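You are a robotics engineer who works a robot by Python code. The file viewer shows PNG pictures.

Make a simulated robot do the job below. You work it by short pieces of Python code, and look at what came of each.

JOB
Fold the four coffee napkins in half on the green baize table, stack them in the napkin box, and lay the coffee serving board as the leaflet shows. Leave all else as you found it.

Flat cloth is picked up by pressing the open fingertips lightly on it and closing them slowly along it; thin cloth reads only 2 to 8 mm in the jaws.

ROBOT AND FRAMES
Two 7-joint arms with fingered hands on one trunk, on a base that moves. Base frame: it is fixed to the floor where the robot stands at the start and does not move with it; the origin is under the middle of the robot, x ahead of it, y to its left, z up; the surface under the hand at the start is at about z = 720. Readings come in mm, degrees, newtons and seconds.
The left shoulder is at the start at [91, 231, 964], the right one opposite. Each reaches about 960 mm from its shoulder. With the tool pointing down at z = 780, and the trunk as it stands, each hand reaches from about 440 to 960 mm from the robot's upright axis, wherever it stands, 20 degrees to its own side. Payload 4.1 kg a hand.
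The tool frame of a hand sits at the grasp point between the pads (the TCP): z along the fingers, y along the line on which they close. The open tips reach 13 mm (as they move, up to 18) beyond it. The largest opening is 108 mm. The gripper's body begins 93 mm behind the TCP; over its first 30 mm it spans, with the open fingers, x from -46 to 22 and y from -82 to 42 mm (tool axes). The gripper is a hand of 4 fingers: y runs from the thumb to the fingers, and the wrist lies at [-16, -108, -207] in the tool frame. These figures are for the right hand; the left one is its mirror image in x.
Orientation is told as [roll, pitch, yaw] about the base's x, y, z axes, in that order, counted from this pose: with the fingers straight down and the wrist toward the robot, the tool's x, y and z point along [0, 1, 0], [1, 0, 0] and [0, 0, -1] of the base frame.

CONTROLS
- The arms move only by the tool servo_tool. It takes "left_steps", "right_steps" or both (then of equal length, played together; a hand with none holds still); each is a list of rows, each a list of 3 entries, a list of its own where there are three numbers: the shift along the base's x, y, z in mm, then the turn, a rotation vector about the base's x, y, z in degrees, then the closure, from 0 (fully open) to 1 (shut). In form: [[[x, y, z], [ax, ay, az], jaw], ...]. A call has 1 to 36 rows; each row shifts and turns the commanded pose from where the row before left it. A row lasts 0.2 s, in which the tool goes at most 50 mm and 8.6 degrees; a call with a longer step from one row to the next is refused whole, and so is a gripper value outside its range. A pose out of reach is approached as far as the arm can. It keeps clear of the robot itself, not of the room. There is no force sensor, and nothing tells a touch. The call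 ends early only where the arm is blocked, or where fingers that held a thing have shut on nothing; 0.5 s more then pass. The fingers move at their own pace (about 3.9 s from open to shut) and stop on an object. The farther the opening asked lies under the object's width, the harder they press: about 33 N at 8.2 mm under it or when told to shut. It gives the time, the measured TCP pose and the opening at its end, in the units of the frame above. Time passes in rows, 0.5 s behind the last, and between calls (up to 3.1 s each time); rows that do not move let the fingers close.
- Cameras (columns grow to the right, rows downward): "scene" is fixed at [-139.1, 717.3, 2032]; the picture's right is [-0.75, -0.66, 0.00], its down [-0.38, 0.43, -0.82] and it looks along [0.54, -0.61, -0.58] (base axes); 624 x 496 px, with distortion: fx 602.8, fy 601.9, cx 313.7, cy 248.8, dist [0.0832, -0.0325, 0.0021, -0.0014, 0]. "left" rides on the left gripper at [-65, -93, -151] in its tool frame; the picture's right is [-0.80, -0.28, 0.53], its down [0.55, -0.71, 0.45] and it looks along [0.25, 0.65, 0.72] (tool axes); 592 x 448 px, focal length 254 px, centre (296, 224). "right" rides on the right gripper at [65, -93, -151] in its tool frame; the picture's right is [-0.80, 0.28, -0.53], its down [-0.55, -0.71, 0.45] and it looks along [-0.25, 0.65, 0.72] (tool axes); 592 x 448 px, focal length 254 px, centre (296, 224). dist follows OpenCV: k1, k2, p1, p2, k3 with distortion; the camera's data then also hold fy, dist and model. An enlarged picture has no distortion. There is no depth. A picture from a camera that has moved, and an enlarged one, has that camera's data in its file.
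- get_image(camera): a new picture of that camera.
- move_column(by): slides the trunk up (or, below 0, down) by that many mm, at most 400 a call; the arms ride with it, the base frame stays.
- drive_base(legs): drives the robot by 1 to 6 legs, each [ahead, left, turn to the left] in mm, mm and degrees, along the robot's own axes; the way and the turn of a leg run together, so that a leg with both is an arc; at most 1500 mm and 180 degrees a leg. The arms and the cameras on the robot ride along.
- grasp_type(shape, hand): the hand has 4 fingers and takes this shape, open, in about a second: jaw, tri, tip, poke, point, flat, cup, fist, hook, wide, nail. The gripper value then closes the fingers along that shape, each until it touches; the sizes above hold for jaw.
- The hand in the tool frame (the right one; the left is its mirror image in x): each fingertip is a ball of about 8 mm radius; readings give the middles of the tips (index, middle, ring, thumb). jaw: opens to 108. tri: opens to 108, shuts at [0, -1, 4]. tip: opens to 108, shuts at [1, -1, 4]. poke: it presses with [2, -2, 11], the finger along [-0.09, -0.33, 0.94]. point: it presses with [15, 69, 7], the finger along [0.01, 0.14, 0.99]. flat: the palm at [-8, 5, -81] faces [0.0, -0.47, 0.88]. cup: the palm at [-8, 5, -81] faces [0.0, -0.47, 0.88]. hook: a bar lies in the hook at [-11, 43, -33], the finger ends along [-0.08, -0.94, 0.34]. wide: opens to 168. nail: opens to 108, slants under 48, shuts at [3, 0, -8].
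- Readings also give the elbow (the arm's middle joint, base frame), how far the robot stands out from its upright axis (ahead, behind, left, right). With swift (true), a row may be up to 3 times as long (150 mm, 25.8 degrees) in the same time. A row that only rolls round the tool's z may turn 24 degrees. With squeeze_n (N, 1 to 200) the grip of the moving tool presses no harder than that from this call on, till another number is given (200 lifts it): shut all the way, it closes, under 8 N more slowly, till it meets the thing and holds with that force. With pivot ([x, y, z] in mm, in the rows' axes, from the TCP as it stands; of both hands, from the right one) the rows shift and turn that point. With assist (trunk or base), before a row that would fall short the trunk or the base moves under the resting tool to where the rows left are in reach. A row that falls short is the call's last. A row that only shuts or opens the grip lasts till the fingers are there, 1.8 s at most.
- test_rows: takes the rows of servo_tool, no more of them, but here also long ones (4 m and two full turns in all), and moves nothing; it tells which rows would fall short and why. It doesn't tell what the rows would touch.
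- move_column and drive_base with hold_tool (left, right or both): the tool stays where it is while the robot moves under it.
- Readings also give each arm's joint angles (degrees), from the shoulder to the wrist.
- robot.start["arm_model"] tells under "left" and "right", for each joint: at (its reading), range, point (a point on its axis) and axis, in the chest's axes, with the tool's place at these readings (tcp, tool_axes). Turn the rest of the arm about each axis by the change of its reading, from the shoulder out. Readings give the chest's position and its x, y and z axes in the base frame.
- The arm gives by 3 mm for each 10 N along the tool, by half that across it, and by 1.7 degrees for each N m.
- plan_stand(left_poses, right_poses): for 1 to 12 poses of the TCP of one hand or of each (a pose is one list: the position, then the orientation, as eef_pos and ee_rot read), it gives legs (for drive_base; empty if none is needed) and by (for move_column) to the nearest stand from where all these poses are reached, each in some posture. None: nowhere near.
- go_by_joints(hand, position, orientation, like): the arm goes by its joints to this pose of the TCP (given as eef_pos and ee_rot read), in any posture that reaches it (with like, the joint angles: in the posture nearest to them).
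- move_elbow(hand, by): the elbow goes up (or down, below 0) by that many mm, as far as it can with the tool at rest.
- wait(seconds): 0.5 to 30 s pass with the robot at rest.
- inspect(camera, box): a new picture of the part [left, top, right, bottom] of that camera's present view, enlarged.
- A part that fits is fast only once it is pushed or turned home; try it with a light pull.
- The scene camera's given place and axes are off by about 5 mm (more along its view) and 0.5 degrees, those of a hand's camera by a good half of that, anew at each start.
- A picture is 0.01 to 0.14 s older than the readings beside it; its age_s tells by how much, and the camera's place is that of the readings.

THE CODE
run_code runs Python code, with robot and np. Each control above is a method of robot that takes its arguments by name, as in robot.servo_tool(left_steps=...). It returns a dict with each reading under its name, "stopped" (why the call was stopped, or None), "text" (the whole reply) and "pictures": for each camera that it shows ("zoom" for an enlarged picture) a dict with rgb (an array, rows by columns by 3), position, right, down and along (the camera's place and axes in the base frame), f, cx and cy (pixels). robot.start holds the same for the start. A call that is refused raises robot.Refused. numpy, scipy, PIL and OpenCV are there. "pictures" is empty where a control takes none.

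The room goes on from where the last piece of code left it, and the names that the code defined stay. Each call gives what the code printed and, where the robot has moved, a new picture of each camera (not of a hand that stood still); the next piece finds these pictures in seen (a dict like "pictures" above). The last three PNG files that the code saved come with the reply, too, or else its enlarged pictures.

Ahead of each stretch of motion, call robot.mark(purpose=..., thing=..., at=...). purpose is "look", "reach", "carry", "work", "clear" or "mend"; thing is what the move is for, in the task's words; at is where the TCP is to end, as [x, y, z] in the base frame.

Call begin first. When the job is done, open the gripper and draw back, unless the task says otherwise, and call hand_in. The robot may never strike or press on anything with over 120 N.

Request:
begin()

```text
The code runs in /workdir/runs/start0.
clock: 0.0
left_eef_pos: [668.9, -61.5, 903.7]
left_ee_rot: [0.0, 0.0, 0.0]
left_finger_gap: 107.4
left_shape: jaw
left_fingertips: [[-9.4, 61.7, 4.3], [10.4, 61.8, 3.9], [27.9, 62.5, 0.4], [6.4, -60.9, 2.6]]
left_joint angles: [106.3, 33.2, -73.9, 76.4, -105.4, 82.4, -113.0]
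left_elbow: [450.0, 270.0, 1096.0]
right_eef_pos: [452.9, -499.8, 953.5]
right_ee_rot: [0.1, 0.0, 0.0]
right_finger_gap: 107.8
right_shape: jaw
right_fingertips: [[9.0, 60.3, 3.9], [-9.1, 62.7, 4.5], [-28.1, 61.8, 0.5], [-6.4, -61.6, 2.6]]
right_joint angles: [25.5, 142.6, -41.5, 108.9, -33.0, 37.6, 161.9]
right_elbow: [12.0, -490.0, 1222.0]
trunk travel left (down, up): [-444.0, 496.0]
robot x, y, heading: [-1.7, -0.6, 0.3]
stands out: [750.0, 290.0, 340.0, 630.0]
chest position: [3.1, -1.7, 937.3]
chest axes: [[1.0, 0.0001, -0.0033], [-0.0001, 1.0, 0.0019], [0.0033, -0.0019, 1.0]]
at 0 s; pictures: scene, right, left
```

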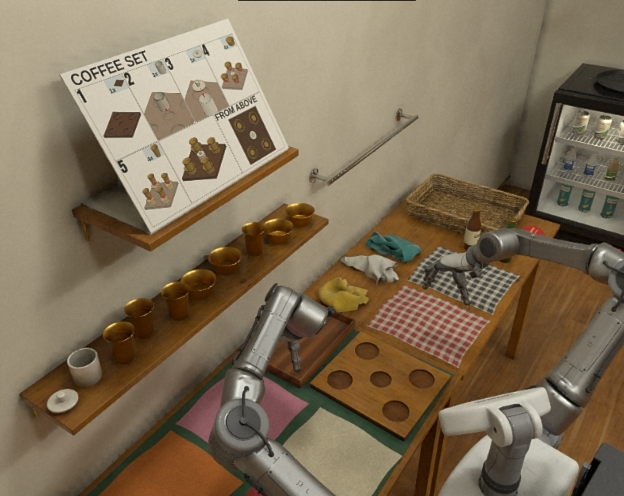

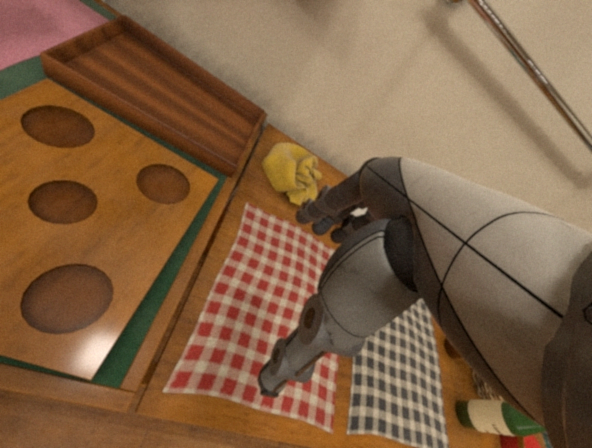

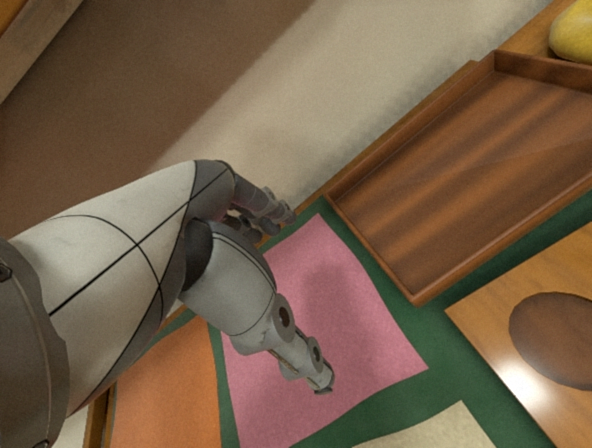

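```python
from PIL import Image
import cv2, json
def save(p,name): Image.fromarray(np.asarray(p['rgb']).astype('uint8')).save(name)
r=robot.inspect(camera='scene',box=[50,10,300,240]); save(r['pictures']['zoom'],'leaf.png')
print(r['text'])
print({k:v for k,v in r['pictures']['zoom'].items() if k!='rgb'}, r['pictures']['zoom']['rgb'].shape)
r=robot.inspect(camera='scene',box=[10,190,340,440]); save(r['pictures']['zoom'],'shelf.png')
r=robot.inspect(camera='scene',box=[80,290,480,496]); save(r['pictures']['zoom'],'table.png')
print(robot.start.keys())
print(robot.start['arm_model'])
```

```text
2.18 times; it has an f, cx and cy of its own
{'position': array([-139.1,  717.3, 2032. ]), 'right': array([-0.7517, -0.6595,  0.    ]), 'down': array([-0.3809,  0.4342, -0.8163]), 'along': array([ 0.5383, -0.6137, -0.5776]), 'f': 1312.9, 'cx': 609.1, 'cy': 515.8, 'age_s': 0.043} (497, 624, 3)
dict_keys(['stopped', 'text', 'clock', 'left_eef_pos', 'left_ee_rot', 'left_finger_gap', 'left_shape', 'left_fingertips', 'left_joint angles', 'left_elbow', 'right_eef_pos', 'right_ee_rot', 'right_finger_gap', 'right_shape', 'right_fingertips', 'right_joint angles', 'right_elbow', 'trunk travel left (down, up)', 'robot x, y, heading', 'stands out', 'chest position', 'chest axes', 'pictures', 'arm_model'])
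{'left': {'at': [106.31, 33.21, -73.88, 76.4, -105.38, 82.44, -113.02], 'range': [[-66.0, 170.0], [-23.0, 147.0], [-147.0, 147.0], [2.0, 144.0], [-164.0, 164.0], [-115.0, 115.0], [-172.0, 172.0]], 'point': [[66.9, 167.4, 0.2], [87.7, 232.8, 26.8], [193.5, 254.0, 66.1], [446.0, 272.5, 159.5], [514.0, 189.1, 183.7], [553.4, -41.2, 177.5], [586.8, -41.4, 133.8]], 'axis': [[0.001, -0.9559, -0.2937], [-0.2838, -0.2819, 0.9165], [-0.9214, -0.1845, -0.3421], [0.3464, 0.0095, -0.9381], [-0.3881, 0.9118, -0.1341], [0.7316, 0.3932, 0.5569], [-0.6067, 0.0029, 0.7949]], 'slides': [False, False, False, False, False, False, False], 'tcp': [662.9, -58.2, -28.7], 'tool_axes': [[-0.0001, 1.0, -0.0037], [1.0, 0.0001, 0.0061], [0.0061, -0.0037, -1.0]]}, 'right': {'at': [25.5, 142.63, -41.47, 108.95, -32.99, 37.58, 161.85], 'range': [[-66.0, 170.0], [-23.0, 147.0], [-147.0, 147.0], [2.0, 144.0], [-164.0, 164.0], [-115.0, 115.0], [-172.0, 172.0]], 'point': [[66.9, -163.9, 0.8], [76.3, -236.9, 3.0], [47.3, -308.4, 88.1], [8.4, -488.2, 285.5], [109.6, -531.2, 277.8], [337.1, -512.1, 227.6], [370.5, -512.2, 183.9]], 'axis': [[-0.001, -0.9548, 0.2973], [-0.9012, -0.128, -0.414], [-0.2521, -0.6222, 0.7411], [0.3327, 0.6635, 0.6702], [0.9413, -0.1909, -0.2782], [0.2482, 0.9504, 0.1875], [0.6066, -0.0016, -0.795]], 'slides': [False, False, False, False, False, False, False], 'tcp': [446.6, -496.3, 21.3], 'tool_axes': [[0.0006, 1.0, -0.0016], [1.0, -0.0006, 0.006], [0.006, -0.0016, -1.0]]}}
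at 0 s; pictures: leaf.png, shelf.png, table.png
```

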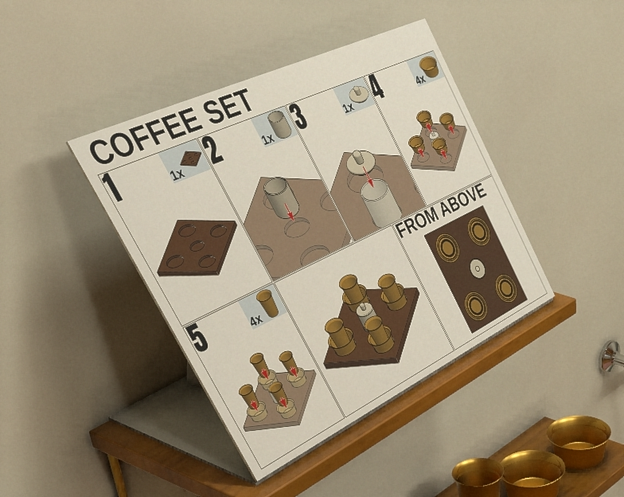

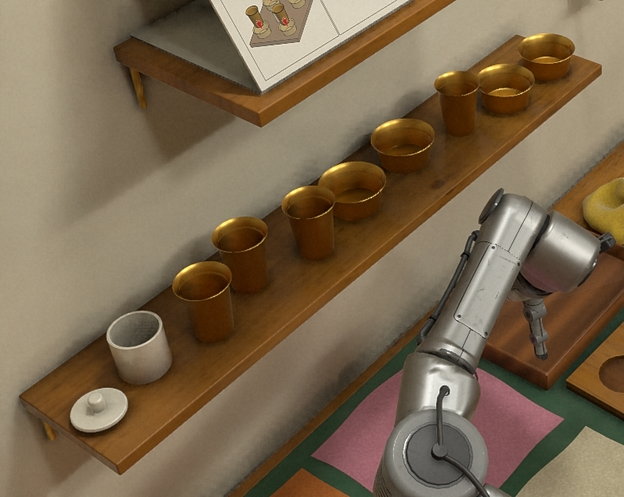

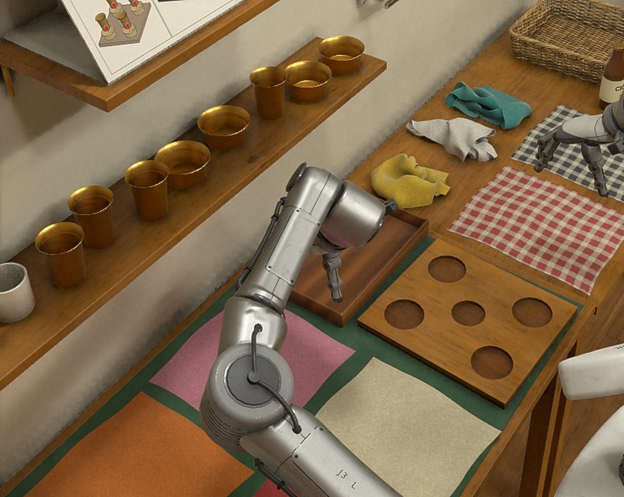

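```python
r=robot.inspect(camera='scene',box=[70,55,180,150]); save(r['pictures']['zoom'],'l1.png')
r=robot.inspect(camera='scene',box=[160,20,270,130]); save(r['pictures']['zoom'],'l2.png')
r=robot.inspect(camera='scene',box=[110,90,290,230]); save(r['pictures']['zoom'],'l3.png')
```

```text
at 0 s; pictures: l1.png, l2.png, l3.png
```

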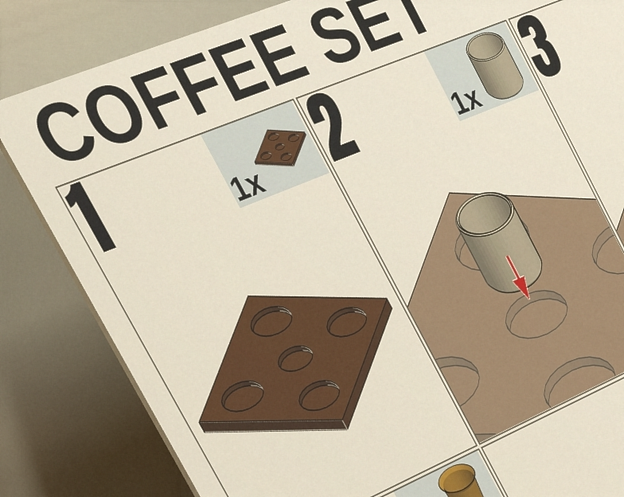

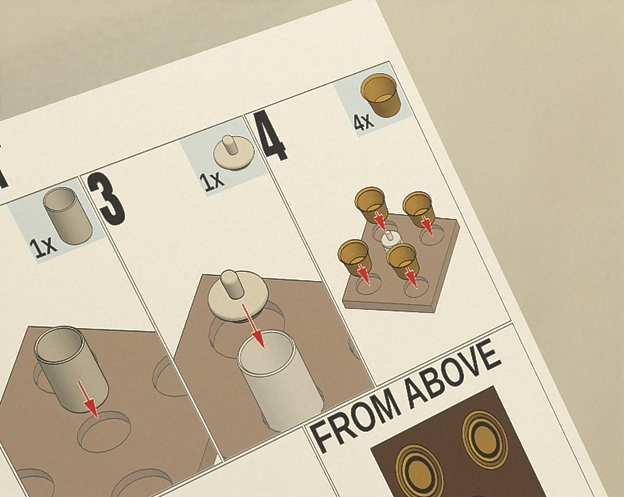

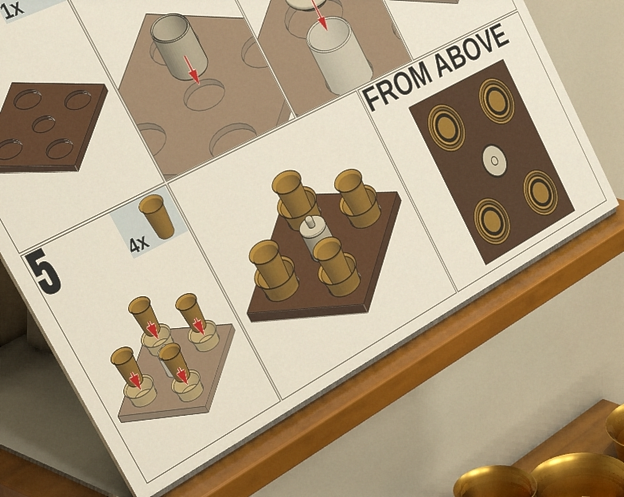

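```python
from scipy.spatial.transform import Rotation as Rot
def cam(p):
    return dict(p)
def ray(p,uv):
    uv=np.array(uv,float).reshape(-1,2)
    fx=p['f']; fy=p.get('fy',fx)
    if 'dist' in p and p['dist'] is not None:
        K=np.array([[fx,0,p['cx']],[0,fy,p['cy']],[0,0,1]])
        n=cv2.undistortPoints(uv.reshape(-1,1,2),K,np.array(p['dist'],float)).reshape(-1,2)
    else:
        n=np.c_[(uv[:,0]-p['cx'])/fx,(uv[:,1]-p['cy'])/fy]
    d=n[:,:1]*np.array(p['right'])+n[:,1:]*np.array(p['down'])+np.array(p['along'])
    return d/np.linalg.norm(d,axis=1,keepdims=True)
def bp(p,uv,z):
    d=ray(p,uv); o=np.array(p['position'],float)
    t=(z-o[2])/d[:,2]
    return (o+d*t[:,None]).squeeze()
def proj(p,X):
    X=np.array(X,float).reshape(-1,3)-np.array(p['position'])
    c=np.c_[X@np.array(p['right']),X@np.array(p['down']),X@np.array(p['along'])]
    fx=p['f']; fy=p.get('fy',fx)
    if 'dist' in p and p['dist'] is not None:
        K=np.array([[fx,0,p['cx']],[0,fy,p['cy']],[0,0,1]])
        return cv2.projectPoints(c,np.zeros(3),np.zeros(3),K,np.array(p['dist'],float))[0].reshape(-1,2)
    return np.c_[p['cx']+fx*c[:,0]/c[:,2],p['cy']+fy*c[:,1]/c[:,2]]
def ortho(p,xr,yr,z,s=1.0):
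    # image: up = +x, left=+y
    xs=np.arange(xr[1],xr[0],-1/s); ys=np.arange(yr[1],yr[0],-1/s)
    X,Y=np.meshgrid(xs,ys,indexing='ij')
    P=np.c_[X.ravel(),Y.ravel(),np.full(X.size,z)]
    uv=proj(p,P)
    behind=((P-np.array(p['position']))@np.array(p['along']))<=1
    uv[behind]=-10
    m=uv.reshape(X.shape+(2,)).astype(np.float32)
    return cv2.remap(np.asarray(p['rgb']).astype('uint8'),m[...,0],m[...,1],cv2.INTER_CUBIC)
def grid(img,xr,yr,s,step=100):
    img=img.copy()
    for x in range(int(np.ceil(xr[0]/step))*step,int(xr[1]),step):
        v=int((xr[1]-x)*s); cv2.line(img,(0,v),(img.shape[1],v),(0,255,255),1); cv2.putText(img,str(x),(2,v-2),0,0.4,(255,255,255),1)
    for y in range(int(np.ceil(yr[0]/step))*step,int(yr[1]),step):
        u=int((yr[1]-y)*s); cv2.line(img,(u,0),(u,img.shape[0]),(0,255,255),1); cv2.putText(img,str(y),(u+2,10),0,0.4,(255,255,255),1)
    return img
S0=robot.start['pictures']
print({k:v for k,v in S0['scene'].items() if k!='rgb'})
xr=(200,1000); yr=(-700,700)
ims=[grid(ortho(S0[c],xr,yr,720,0.8),xr,yr,0.8) for c in ['scene','left','right']]
for i,im in enumerate(ims): Image.fromarray(im).save(f'o{i}.png')
```

```text
{'position': array([-139.1,  717.3, 2032. ]), 'right': array([-0.7517, -0.6595,  0.    ]), 'down': array([-0.3809,  0.4342, -0.8163]), 'along': array([ 0.5383, -0.6137, -0.5776]), 'f': 602.8, 'cx': 313.7, 'cy': 248.8, 'fy': 601.9, 'dist': array([ 0.0832, -0.0325,  0.0021, -0.0014,  0.    ]), 'model': 'radial', 'age_s': 0.043}
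at 0 s; pictures: o0.png, o1.png, o2.png
```

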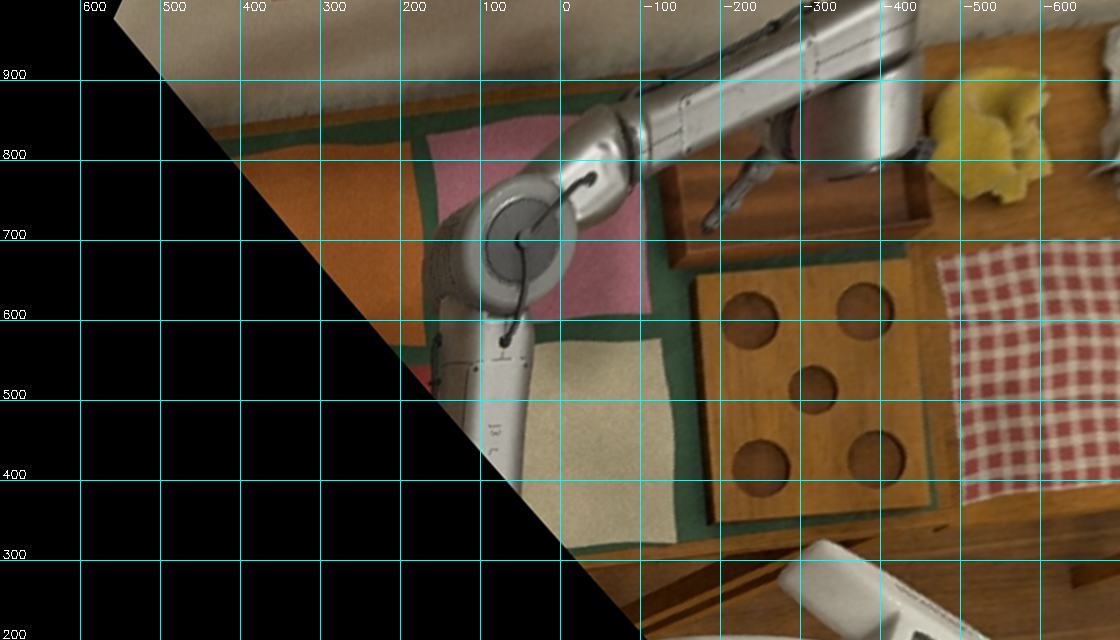

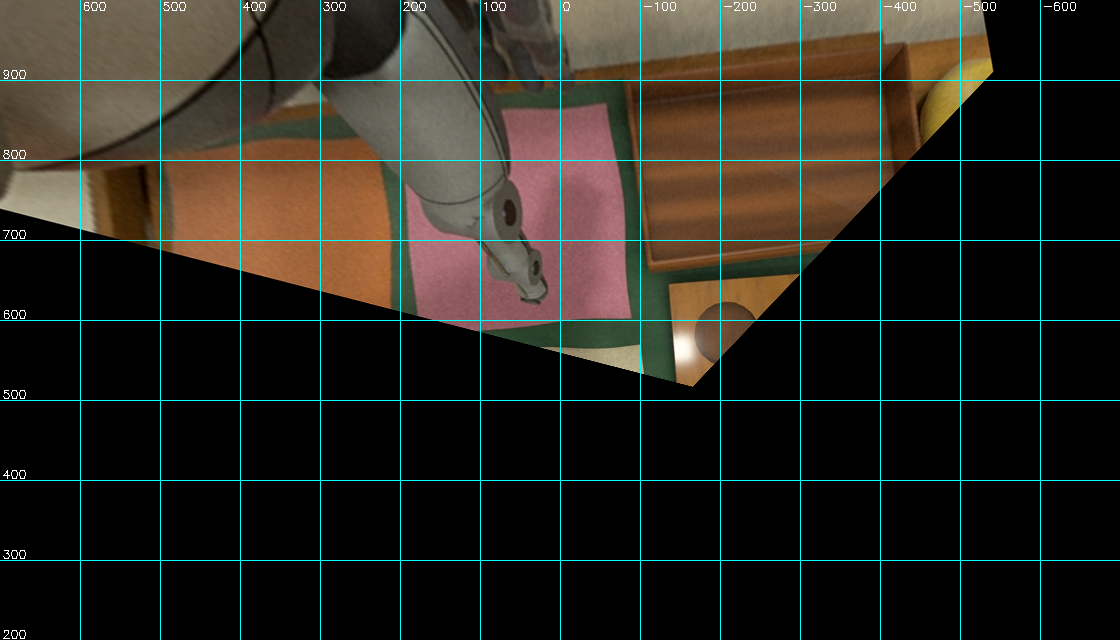

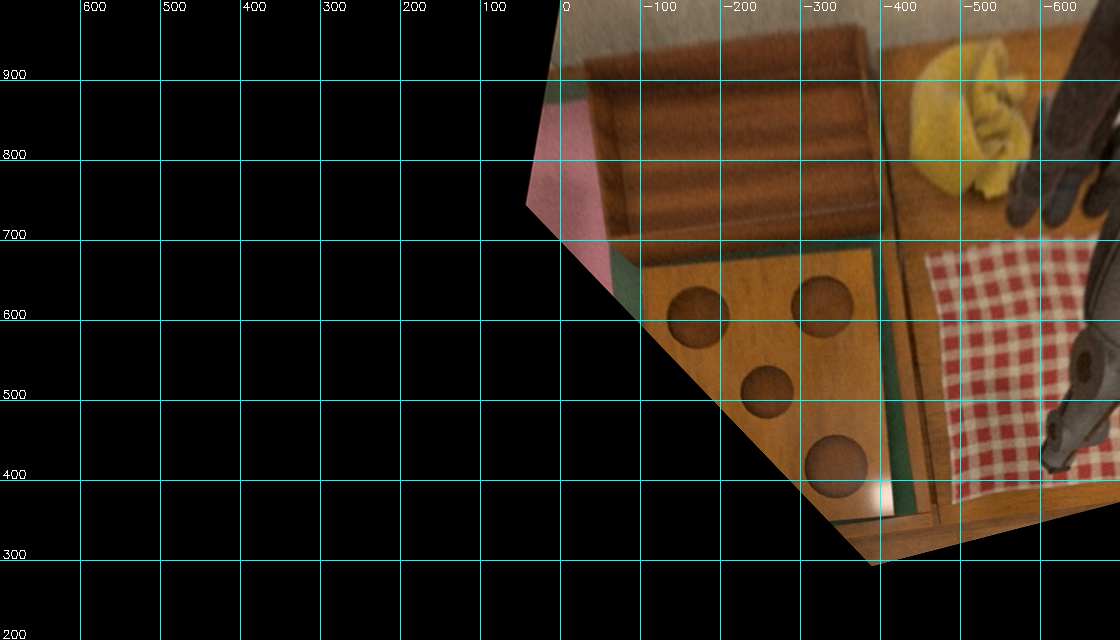

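```python
def mosaic(camera,k=3,box=None):
    base=robot.get_image(camera=camera)['pictures'][camera]
    H,W=base['rgb'].shape[:2]
    if box is None: box=[0,0,W,H]
    f=base['f']*k; cx=(base['cx']-box[0])*k; cy=(base['cy']-box[1])*k
    OW=int((box[2]-box[0])*k); OH=int((box[3]-box[1])*k)
    out=np.zeros((OH,OW,3),np.float32); wt=np.zeros((OH,OW),np.float32)
    tw=W/k; th=H/k
    nx=max(1,int(np.ceil((box[2]-box[0]-tw)/(tw*0.85)))+1); ny=max(1,int(np.ceil((box[3]-box[1]-th)/(th*0.85)))+1)
    U,V=np.meshgrid(np.arange(OW),np.arange(OH))
    for x0 in np.linspace(box[0],max(box[0],box[2]-tw),nx):
        for y0 in np.linspace(box[1],max(box[1],box[3]-th),ny):
            b=[int(x0),int(y0),min(W,int(x0+tw)),min(H,int(y0+th))]
            z=robot.inspect(camera=camera,box=b)['pictures']['zoom']
            mu=((U-cx)/f*z['f']+z['cx']).astype(np.float32); mv=((V-cy)/f*z['f']+z['cy']).astype(np.float32)
            h,w=z['rgb'].shape[:2]
            ww=np.clip(np.minimum(np.minimum(mu,w-1-mu),np.minimum(mv,h-1-mv)),0,20)
            im=cv2.remap(np.asarray(z['rgb']).astype('uint8'),mu,mv,cv2.INTER_LINEAR)
            out+=im*ww[...,None]; wt+=ww
    out=(out/np.maximum(wt,1e-6)[...,None]).astype('uint8')
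    return dict(rgb=out,position=np.array(base['position']),right=np.array(base['right']),down=np.array(base['down']),along=np.array(base['along']),f=f,cx=cx,cy=cy)
import time
t=time.time()
M0={c:mosaic(c,3) for c in ['scene','left','right']}
print(time.time()-t)
for c in M0: save(M0[c],f'm_{c}.png'); print({k:v for k,v in M0[c].items() if k!='rgb'})
```

```text
16.608393907546997
{'position': array([-139.1,  717.3, 2032. ]), 'right': array([-0.7517, -0.6595,  0.    ]), 'down': array([-0.3809,  0.4342, -0.8163]), 'along': array([ 0.5383, -0.6137, -0.5776]), 'f': 1808.3999999999999, 'cx': 941.0999999999999, 'cy': 746.4000000000001}
{'position': array([ 575.9, -127. , 1054.7]), 'right': array([-0.2829, -0.7984, -0.5316]), 'down': array([-0.7067,  0.5482, -0.4473]), 'along': array([ 0.6485,  0.2492, -0.7193]), 'f': 760.8, 'cx': 888.0, 'cy': 672.0}
{'position': array([ 360.4, -434.2, 1104.6]), 'right': array([ 0.2838, -0.7987,  0.5307]), 'down': array([-0.706 , -0.5485, -0.448 ]), 'along': array([ 0.6489, -0.2475, -0.7196]), 'f': 760.8, 'cx': 888.0, 'cy': 672.0}
at 0 s; pictures: m_scene.png, m_left.png, m_right.png
```

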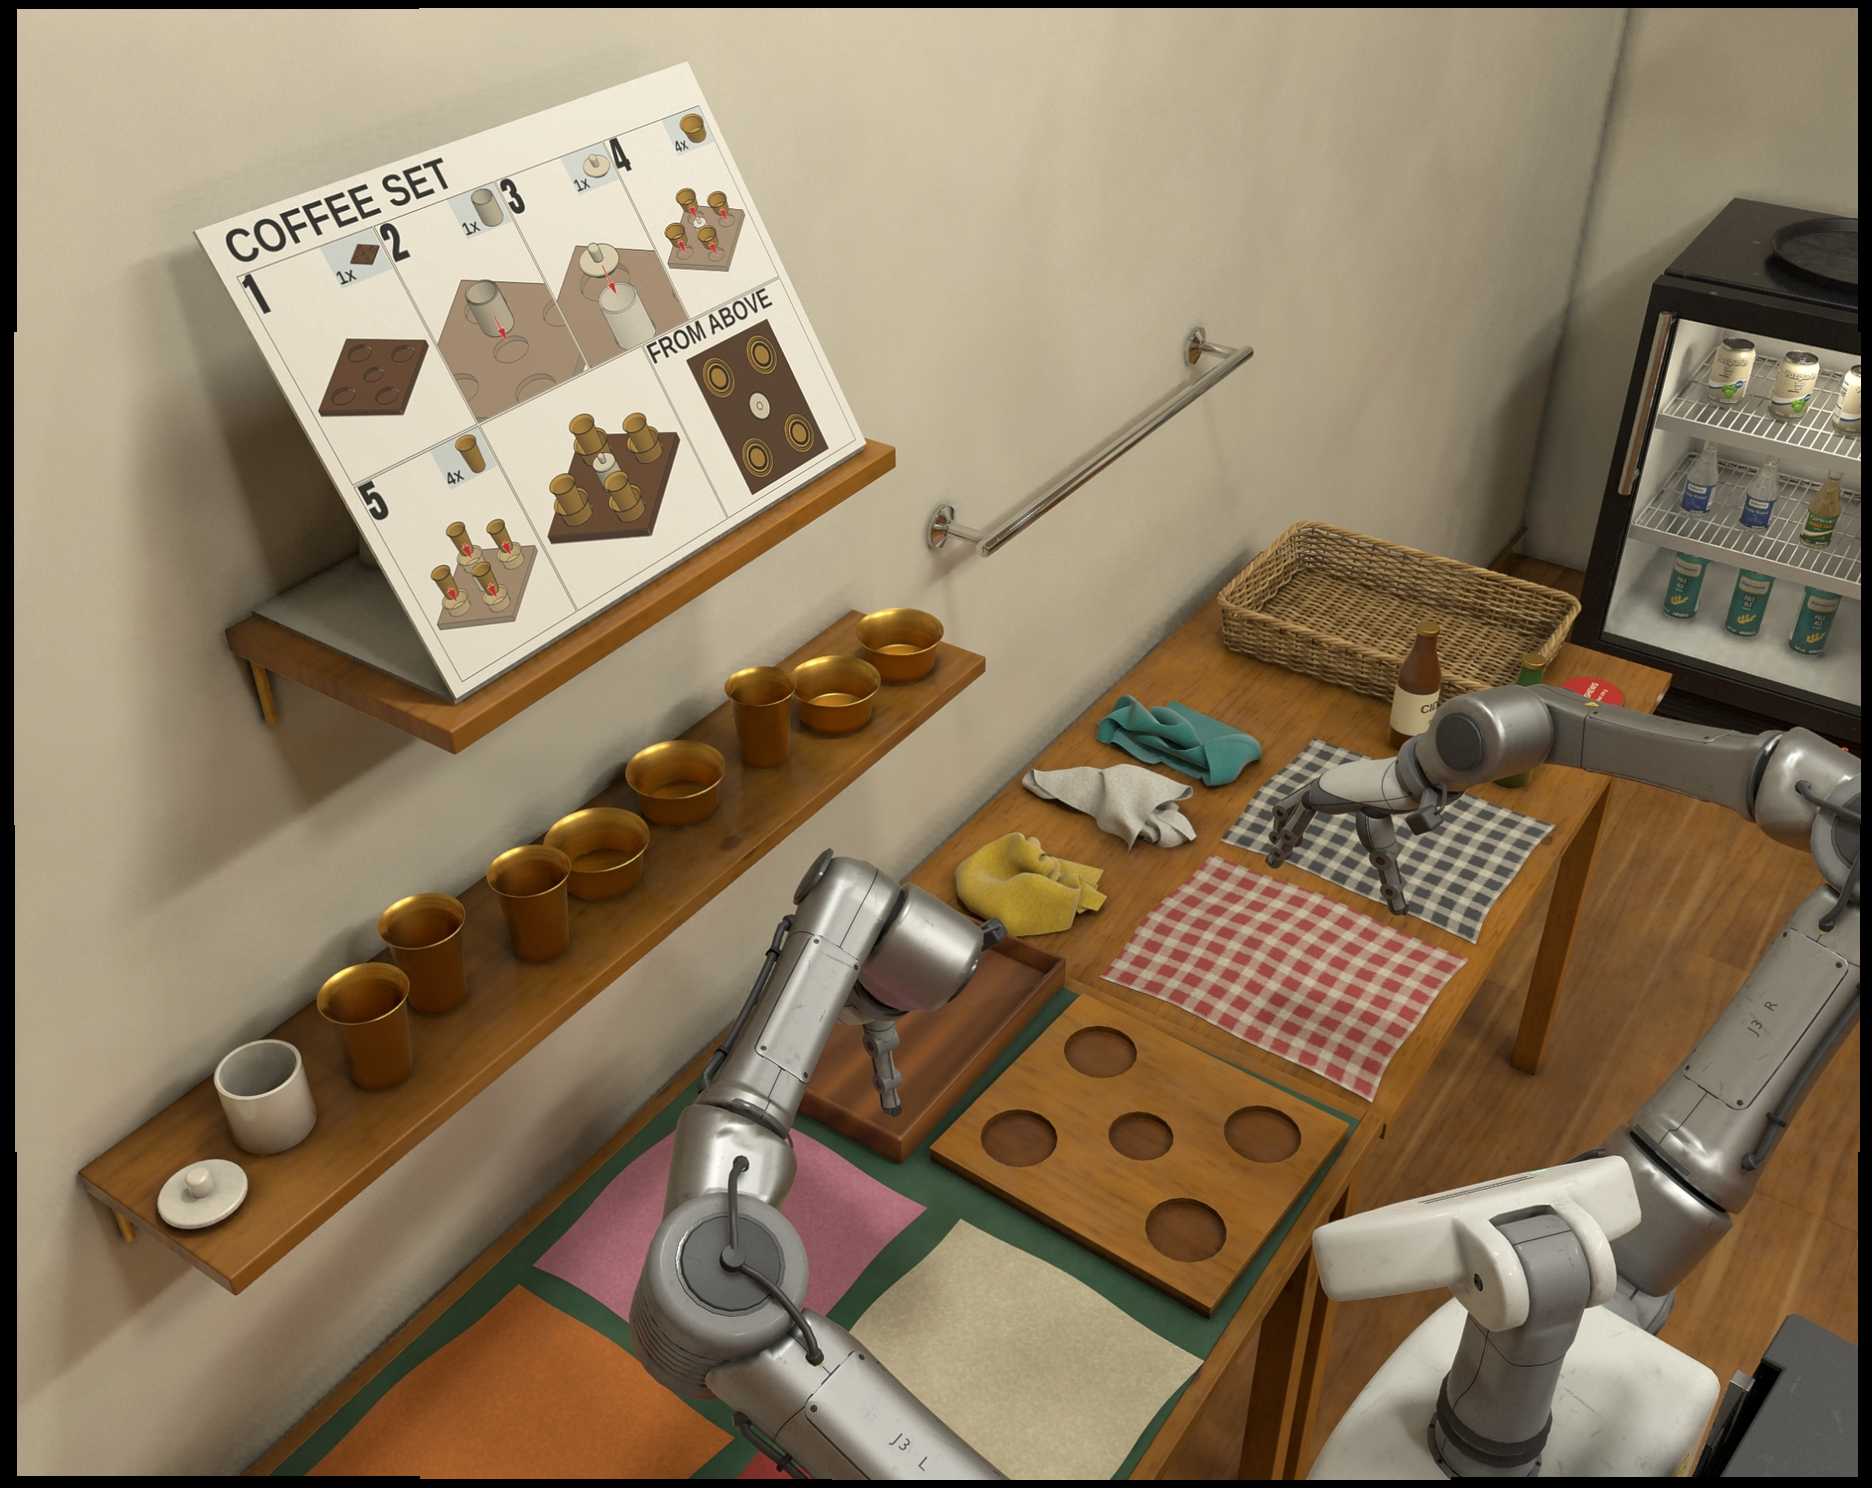

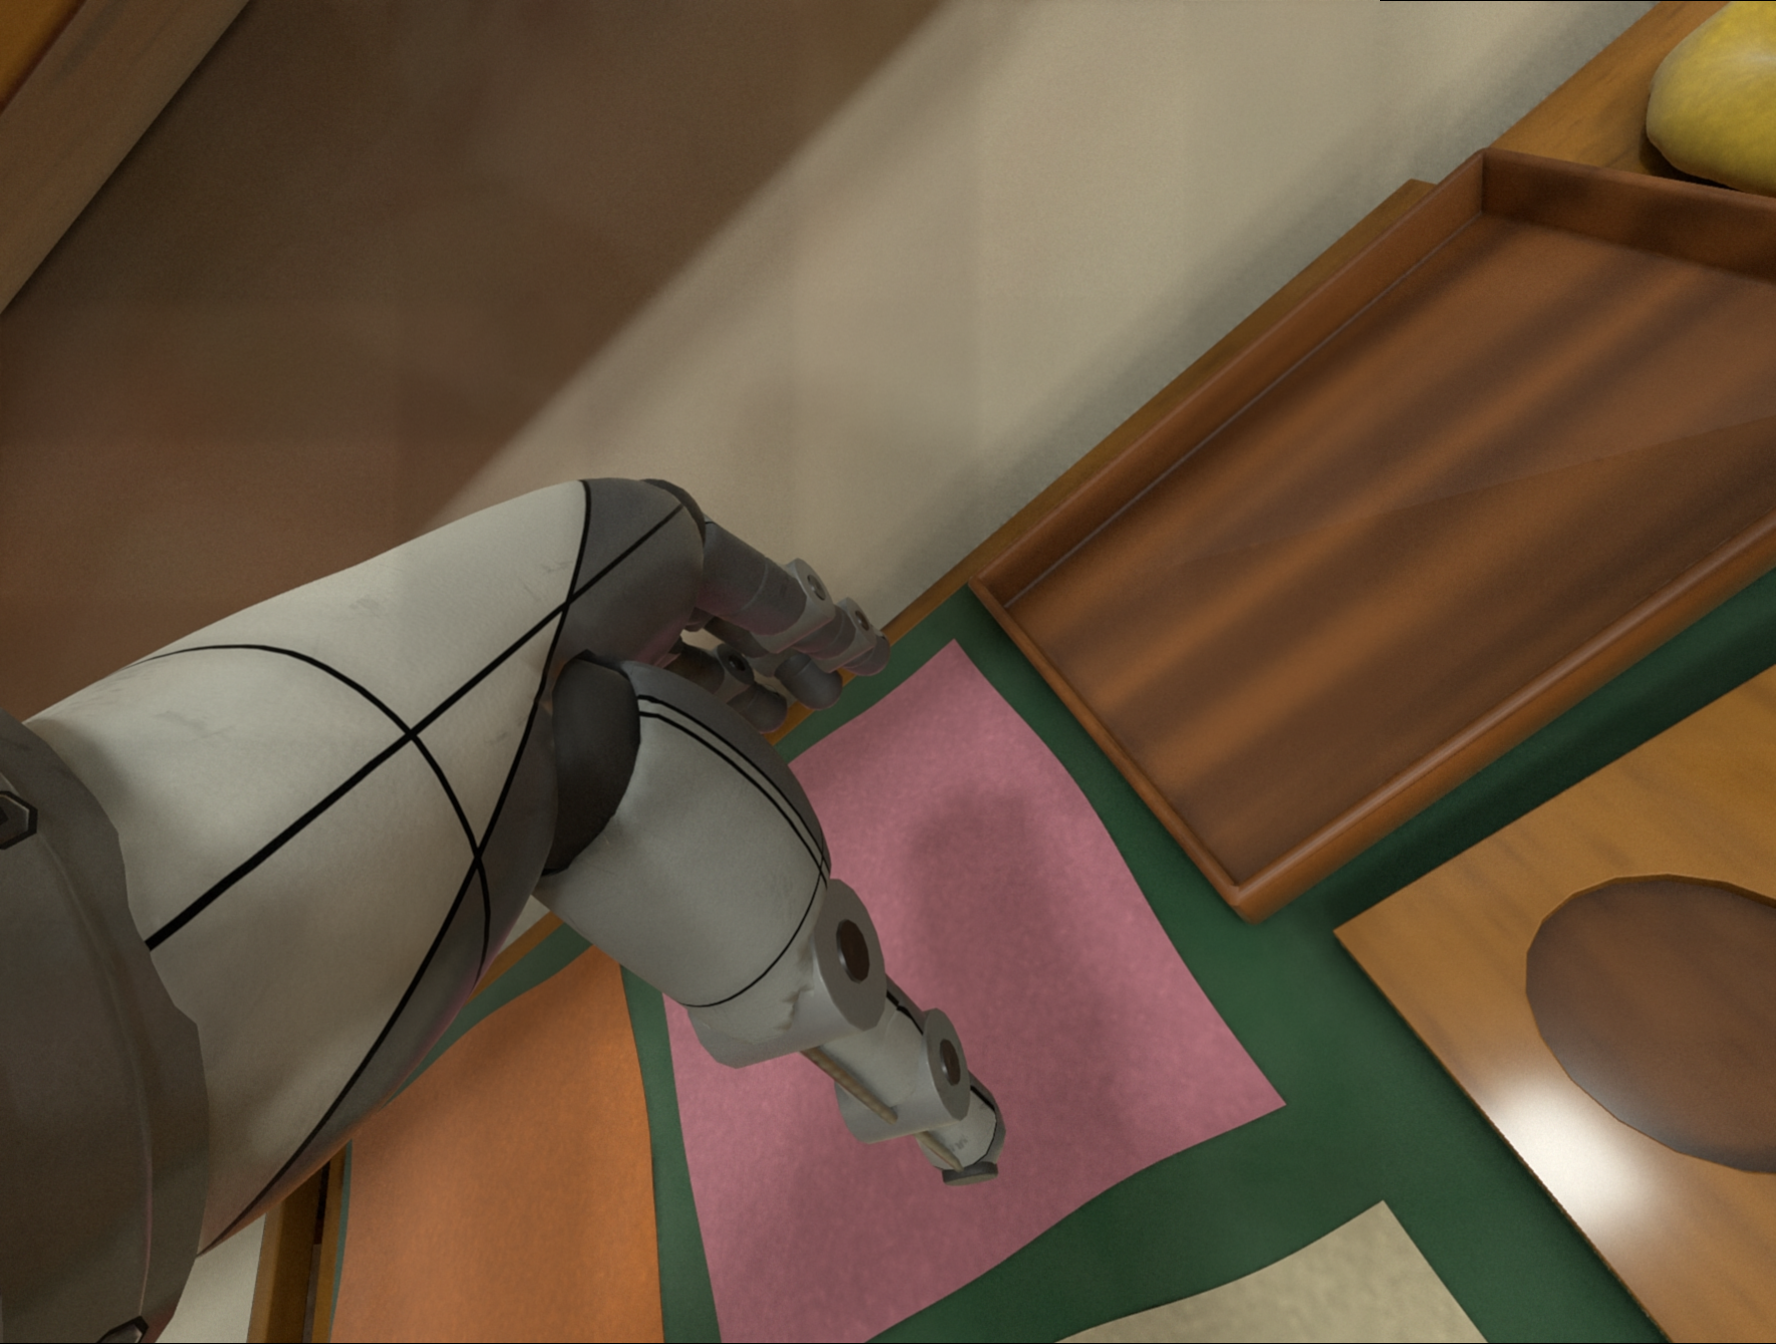

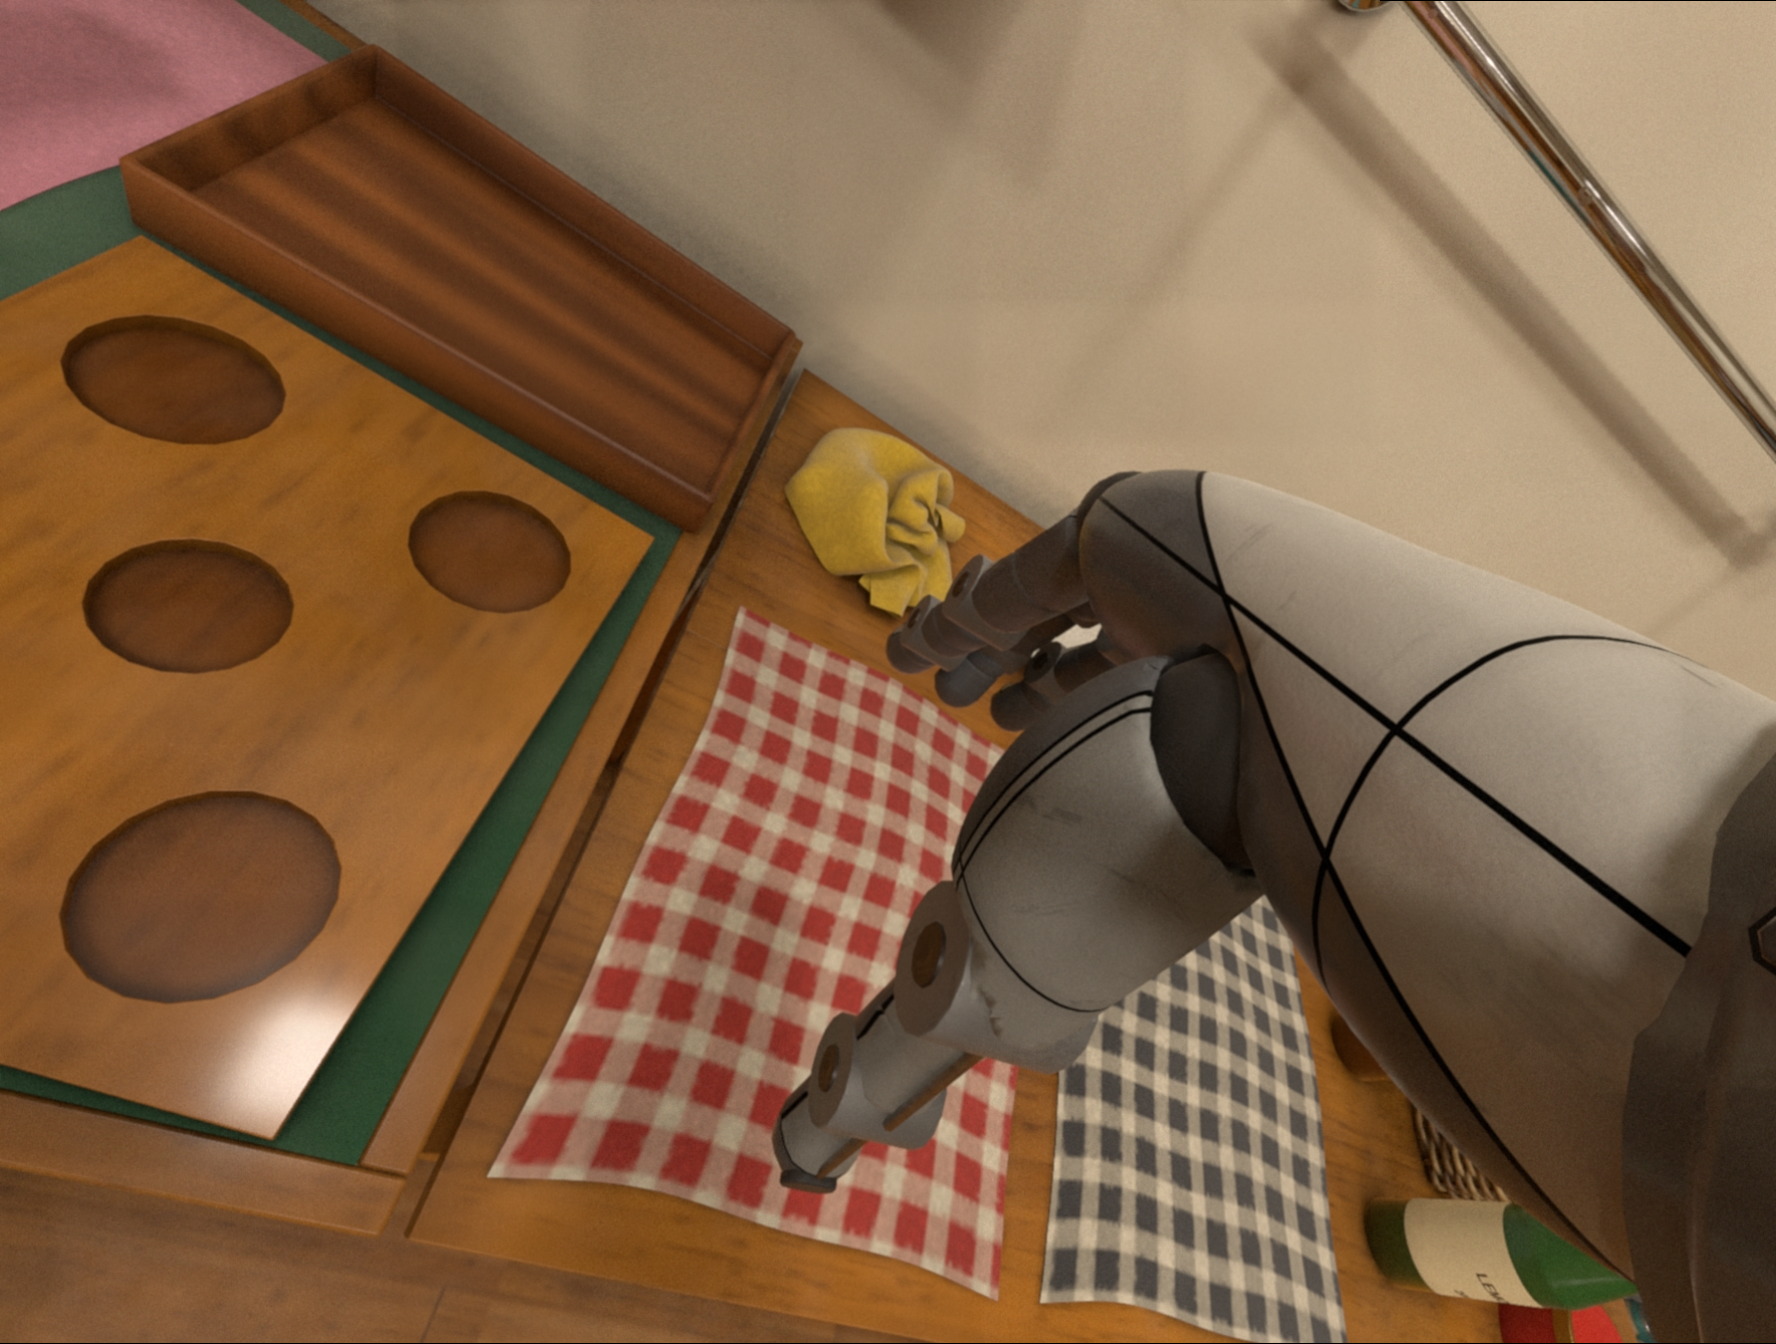

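```python
from scipy.optimize import least_squares
CAL={'scene':np.zeros(6),'left':np.zeros(6),'right':np.zeros(6)}
for c in M0: M0[c]['cam']=c
def corr(p,cal=None):
    cal=CAL[p['cam']] if cal is None else cal
    R=np.c_[p['right'],p['down'],p['along']].astype(float)
    u,s,vt=np.linalg.svd(R); R=u@vt
    q={k:v for k,v in p.items()}
    q['position']=np.array(p['position'],float)+R@cal[:3]
    R2=R@Rot.from_rotvec(np.radians(cal[3:])).as_matrix()
    q['right'],q['down'],q['along']=R2[:,0],R2[:,1],R2[:,2]
    return q
OBS=[]
def ob(name,p,uv,s=1.5): OBS.append((name,{k:v for k,v in p.items() if k!='rgb'},np.array(uv,float),s))
s_,l_,r_=M0['scene'],M0['left'],M0['right']
for n,a,b,c in [('bFL',(930,1150),(1334,931),(143,236)),('bFR',(1080,993),None,(655,538)),('bNR',(1349,1126),None,(275,1139)),
  ('pinkNR',(926,1208),(1286,1104),None),('creamFR',(961,1219),(1383,1200),None),
  ('rcFL',(1101,977),None,(741,606)),('rcNL',(1375,1101),None,(488,1177)),('rcNR',(1468,960),None,(998,1300)),('bcNL',(1477,943),None,(1041,1303)),
  ('boxinFL',None,(1006,608),(376,98)),('boxinFR',None,(1482,212),(770,366))]:
    for p,uv in zip((s_,l_,r_),(a,b,c)):
        if uv: ob(n,p,uv,1.5 if not n.startswith('box') else 4)
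def tri(lst):
    A=np.zeros((3,3)); b=np.zeros(3)
    for p,uv in lst:
        q=corr(p); d=ray(q,uv)[0]; Mx=np.eye(3)-np.outer(d,d); A+=Mx; b+=Mx@q['position']
    return np.linalg.solve(A,b)
def BA(same=[],verbose=True,known={}):
    names=sorted(set(o[0] for o in OBS))
    X0=np.array([known[n][0] if n in known else tri([(o[1],o[2]) for o in OBS if o[0]==n]) for n in names])
    cs=['scene','left','right']
    def res(v):
        cal={c:v[6*i:6*i+6] for i,c in enumerate(cs)}; X=v[18:].reshape(-1,3); r=[]
        for n,p,uv,s in OBS:
            r+=list((proj(corr(p,cal[p['cam']]),X[names.index(n)])[0]-uv)/s)
        r+=list(cal['scene']/np.array([4,4,8,.4,.4,.4]))
        for c in cs[1:]: r+=list(cal[c]/np.array([2.5,2.5,2.5,.3,.3,.3]))
        for g,s in same:
            z=np.array([X[names.index(n),2] for n in g]); r+=list((z-z.mean())/s)
        for n in known: r+=list((X[names.index(n)]-known[n][0])/known[n][1])
        return np.array(r)
    sol=least_squares(res,np.r_[np.concatenate([CAL[c] for c in cs]),X0.ravel()],loss='soft_l1',f_scale=2)
    for i,c in enumerate(cs): CAL[c]=sol.x[6*i:6*i+6]
    X=sol.x[18:].reshape(-1,3)
    cov=np.linalg.inv(sol.jac.T@sol.jac); sd=np.sqrt(np.diag(cov))
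    if verbose:
        for i,c in enumerate(cs): print(c,CAL[c].round(2),sd[6*i:6*i+6].round(2))
        rr=res(sol.x)
        for i,n in enumerate(names): print(n,X[i].round(1),sd[18+3*i:21+3*i].round(1),[np.round(np.hypot(*rr[2*j:2*j+2])*o[3],1).item() for j,o in enumerate(OBS) if o[0]==n])
    return dict(zip(names,X))
SAME=[(['bFL','bFR','bNR'],0.3),(['pinkNR','creamFR'],0.5),(['rcFL','rcNL','rcNR','bcNL'],0.7),(['boxinFL','boxinFR'],0.5)]
PT=BA(SAME)
```

```text
scene [-0.93  0.24 -1.18 -0.01 -0.29 -0.1 ] [3.76 3.73 7.36 0.14 0.14 0.22]
left [ 0.7   0.26 -0.49 -0.06  0.06  0.02] [2.18 2.14 2.17 0.28 0.29 0.28]
right [ 0.08 -0.54  0.19 -0.    0.21 -0.02] [2.18 2.25 2.12 0.23 0.24 0.21]
bFL [ 635.5 -135.7  757.4] [2.4 2.3 3.2] [0.8, 0.1, 0.6]
bFR [ 659.4 -394.7  757.4] [2.9 2.4 3.2] [1.2, 0.8]
bNR [ 358.4 -420.4  757.4] [2.3 2.3 3.2] [1.5, 0.4]
bcNL [ 407.6 -768.7  725.5] [2.9 4.5 3.9] [1.1, 0.4]
boxinFL [842.1 -95.1 746.3] [5.1 3.5 4.5] [1.3, 1.4]
boxinFR [ 878.7 -379.   746.3] [5.5 3.7 4.5] [1.1, 2.7]
creamFR [ 568.8 -102.7  743. ] [2.3 2.4 3.4] [1.0, 0.2]
pinkNR [599.5 -92.  743. ] [2.4 2.4 3.5] [0.8, 0.2]
rcFL [ 679.5 -457.6  725.5] [3.3 2.7 3.8] [0.3, 0.1]
rcNL [ 370.5 -491.3  725.6] [2.4 2.6 3.9] [1.5, 0.5]
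rcNR [ 401.4 -741.1  725.5] [2.9 4.3 3.9] [1.5, 0.5]
at 0 s; pictures: none, as the robot has not moved
```

```python
def plane(p,a,b):
    q=corr(p); d=ray(q,[a,b]); n=np.cross(d[0],d[1]); n/=np.linalg.norm(n); return n,n@q['position']
def hit(p,uv,pl):
    q=corr(p); d=ray(q,uv)[0]; o=q['position']; return o+d*(pl[1]-pl[0]@o)/(pl[0]@d)
def B(p,uv,z): return bp(corr(p),uv,z)
pl=plane(l_,(0,112),(88,0))
print('front lower',hit(s_,(236,1296),pl),hit(s_,(985,668),pl))
for z in (1030,1050,1070,1090):
    print(z,[B(s_,uv,z).round(0).tolist() for uv in [(79,1174),(233,1281),(985,658),(853,611)]])
    print('   back lower',B(l_,[(0,316),(250,0)],z-15).round(0).tolist(),'front lower',B(l_,[(0,112),(88,0)],z-15).round(0).tolist())
print('table back edge',B(l_,[(1414,180),(885,630)],743).round(0), B(r_,[(804,369),(1040,533)],723).round(0))
print('table front edge',B(r_,[(0,1168),(380,1232)],743).round(0), B(s_,[(1140,1478),(1372,1135)],743).round(0))
xr=(250,950); yr=(-450,600)
im=grid(ortho(corr(s_),xr,yr,742,1.5),xr,yr,1.5); Image.fromarray(im).save('o0.png')
im=grid(ortho(corr(l_),xr,yr,742,1.5),xr,yr,1.5); Image.fromarray(im).save('o1.png')
Image.fromarray(l_['rgb'][:400,:400]).resize((1000,1000)).point(lambda v:min(255,v*2)).save('o2.png')
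```

```text
front lower [ 682.45401466  466.95412698 1087.68725306] [ 812.09299758 -416.6867632  1077.72415146]
1030 [[913.0, 469.0, 1030.0], [745.0, 446.0, 1030.0], [872.0, -488.0, 1030.0], [1039.0, -466.0, 1030.0]]
   back lower [[97.0, -465.0, 1015.0], [74.0, -272.0, 1015.0]] front lower [[315.0, -262.0, 1015.0], [308.0, -230.0, 1015.0]]
1050 [[892.0, 474.0, 1050.0], [728.0, 452.0, 1050.0], [852.0, -464.0, 1050.0], [1015.0, -442.0, 1050.0]]
   back lower [[339.0, -295.0, 1035.0], [327.0, -199.0, 1035.0]] front lower [[447.0, -194.0, 1035.0], [443.0, -178.0, 1035.0]]
1070 [[871.0, 479.0, 1070.0], [710.0, 457.0, 1070.0], [832.0, -440.0, 1070.0], [992.0, -418.0, 1070.0]]
   back lower [[580.0, -124.0, 1055.0], [581.0, -126.0, 1055.0]] front lower [[578.0, -126.0, 1055.0], [578.0, -126.0, 1055.0]]
1090 [[850.0, 484.0, 1090.0], [692.0, 463.0, 1090.0], [811.0, -416.0, 1090.0], [968.0, -395.0, 1090.0]]
   back lower [[822.0, 47.0, 1075.0], [834.0, -53.0, 1075.0]] front lower [[710.0, -58.0, 1075.0], [713.0, -74.0, 1075.0]]
table back edge [[ 930. -384.  743.]
 [ 884.  -28.  743.]] [[ 935. -398.  723.]
 [ 963. -657.  723.]]
table front edge [[ 330. -362.  743.]
 [ 346. -465.  743.]] [[ 294.   -2.  743.]
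 [ 343. -437.  743.]]
at 0 s; pictures: o0.png, o1.png, o2.png
```

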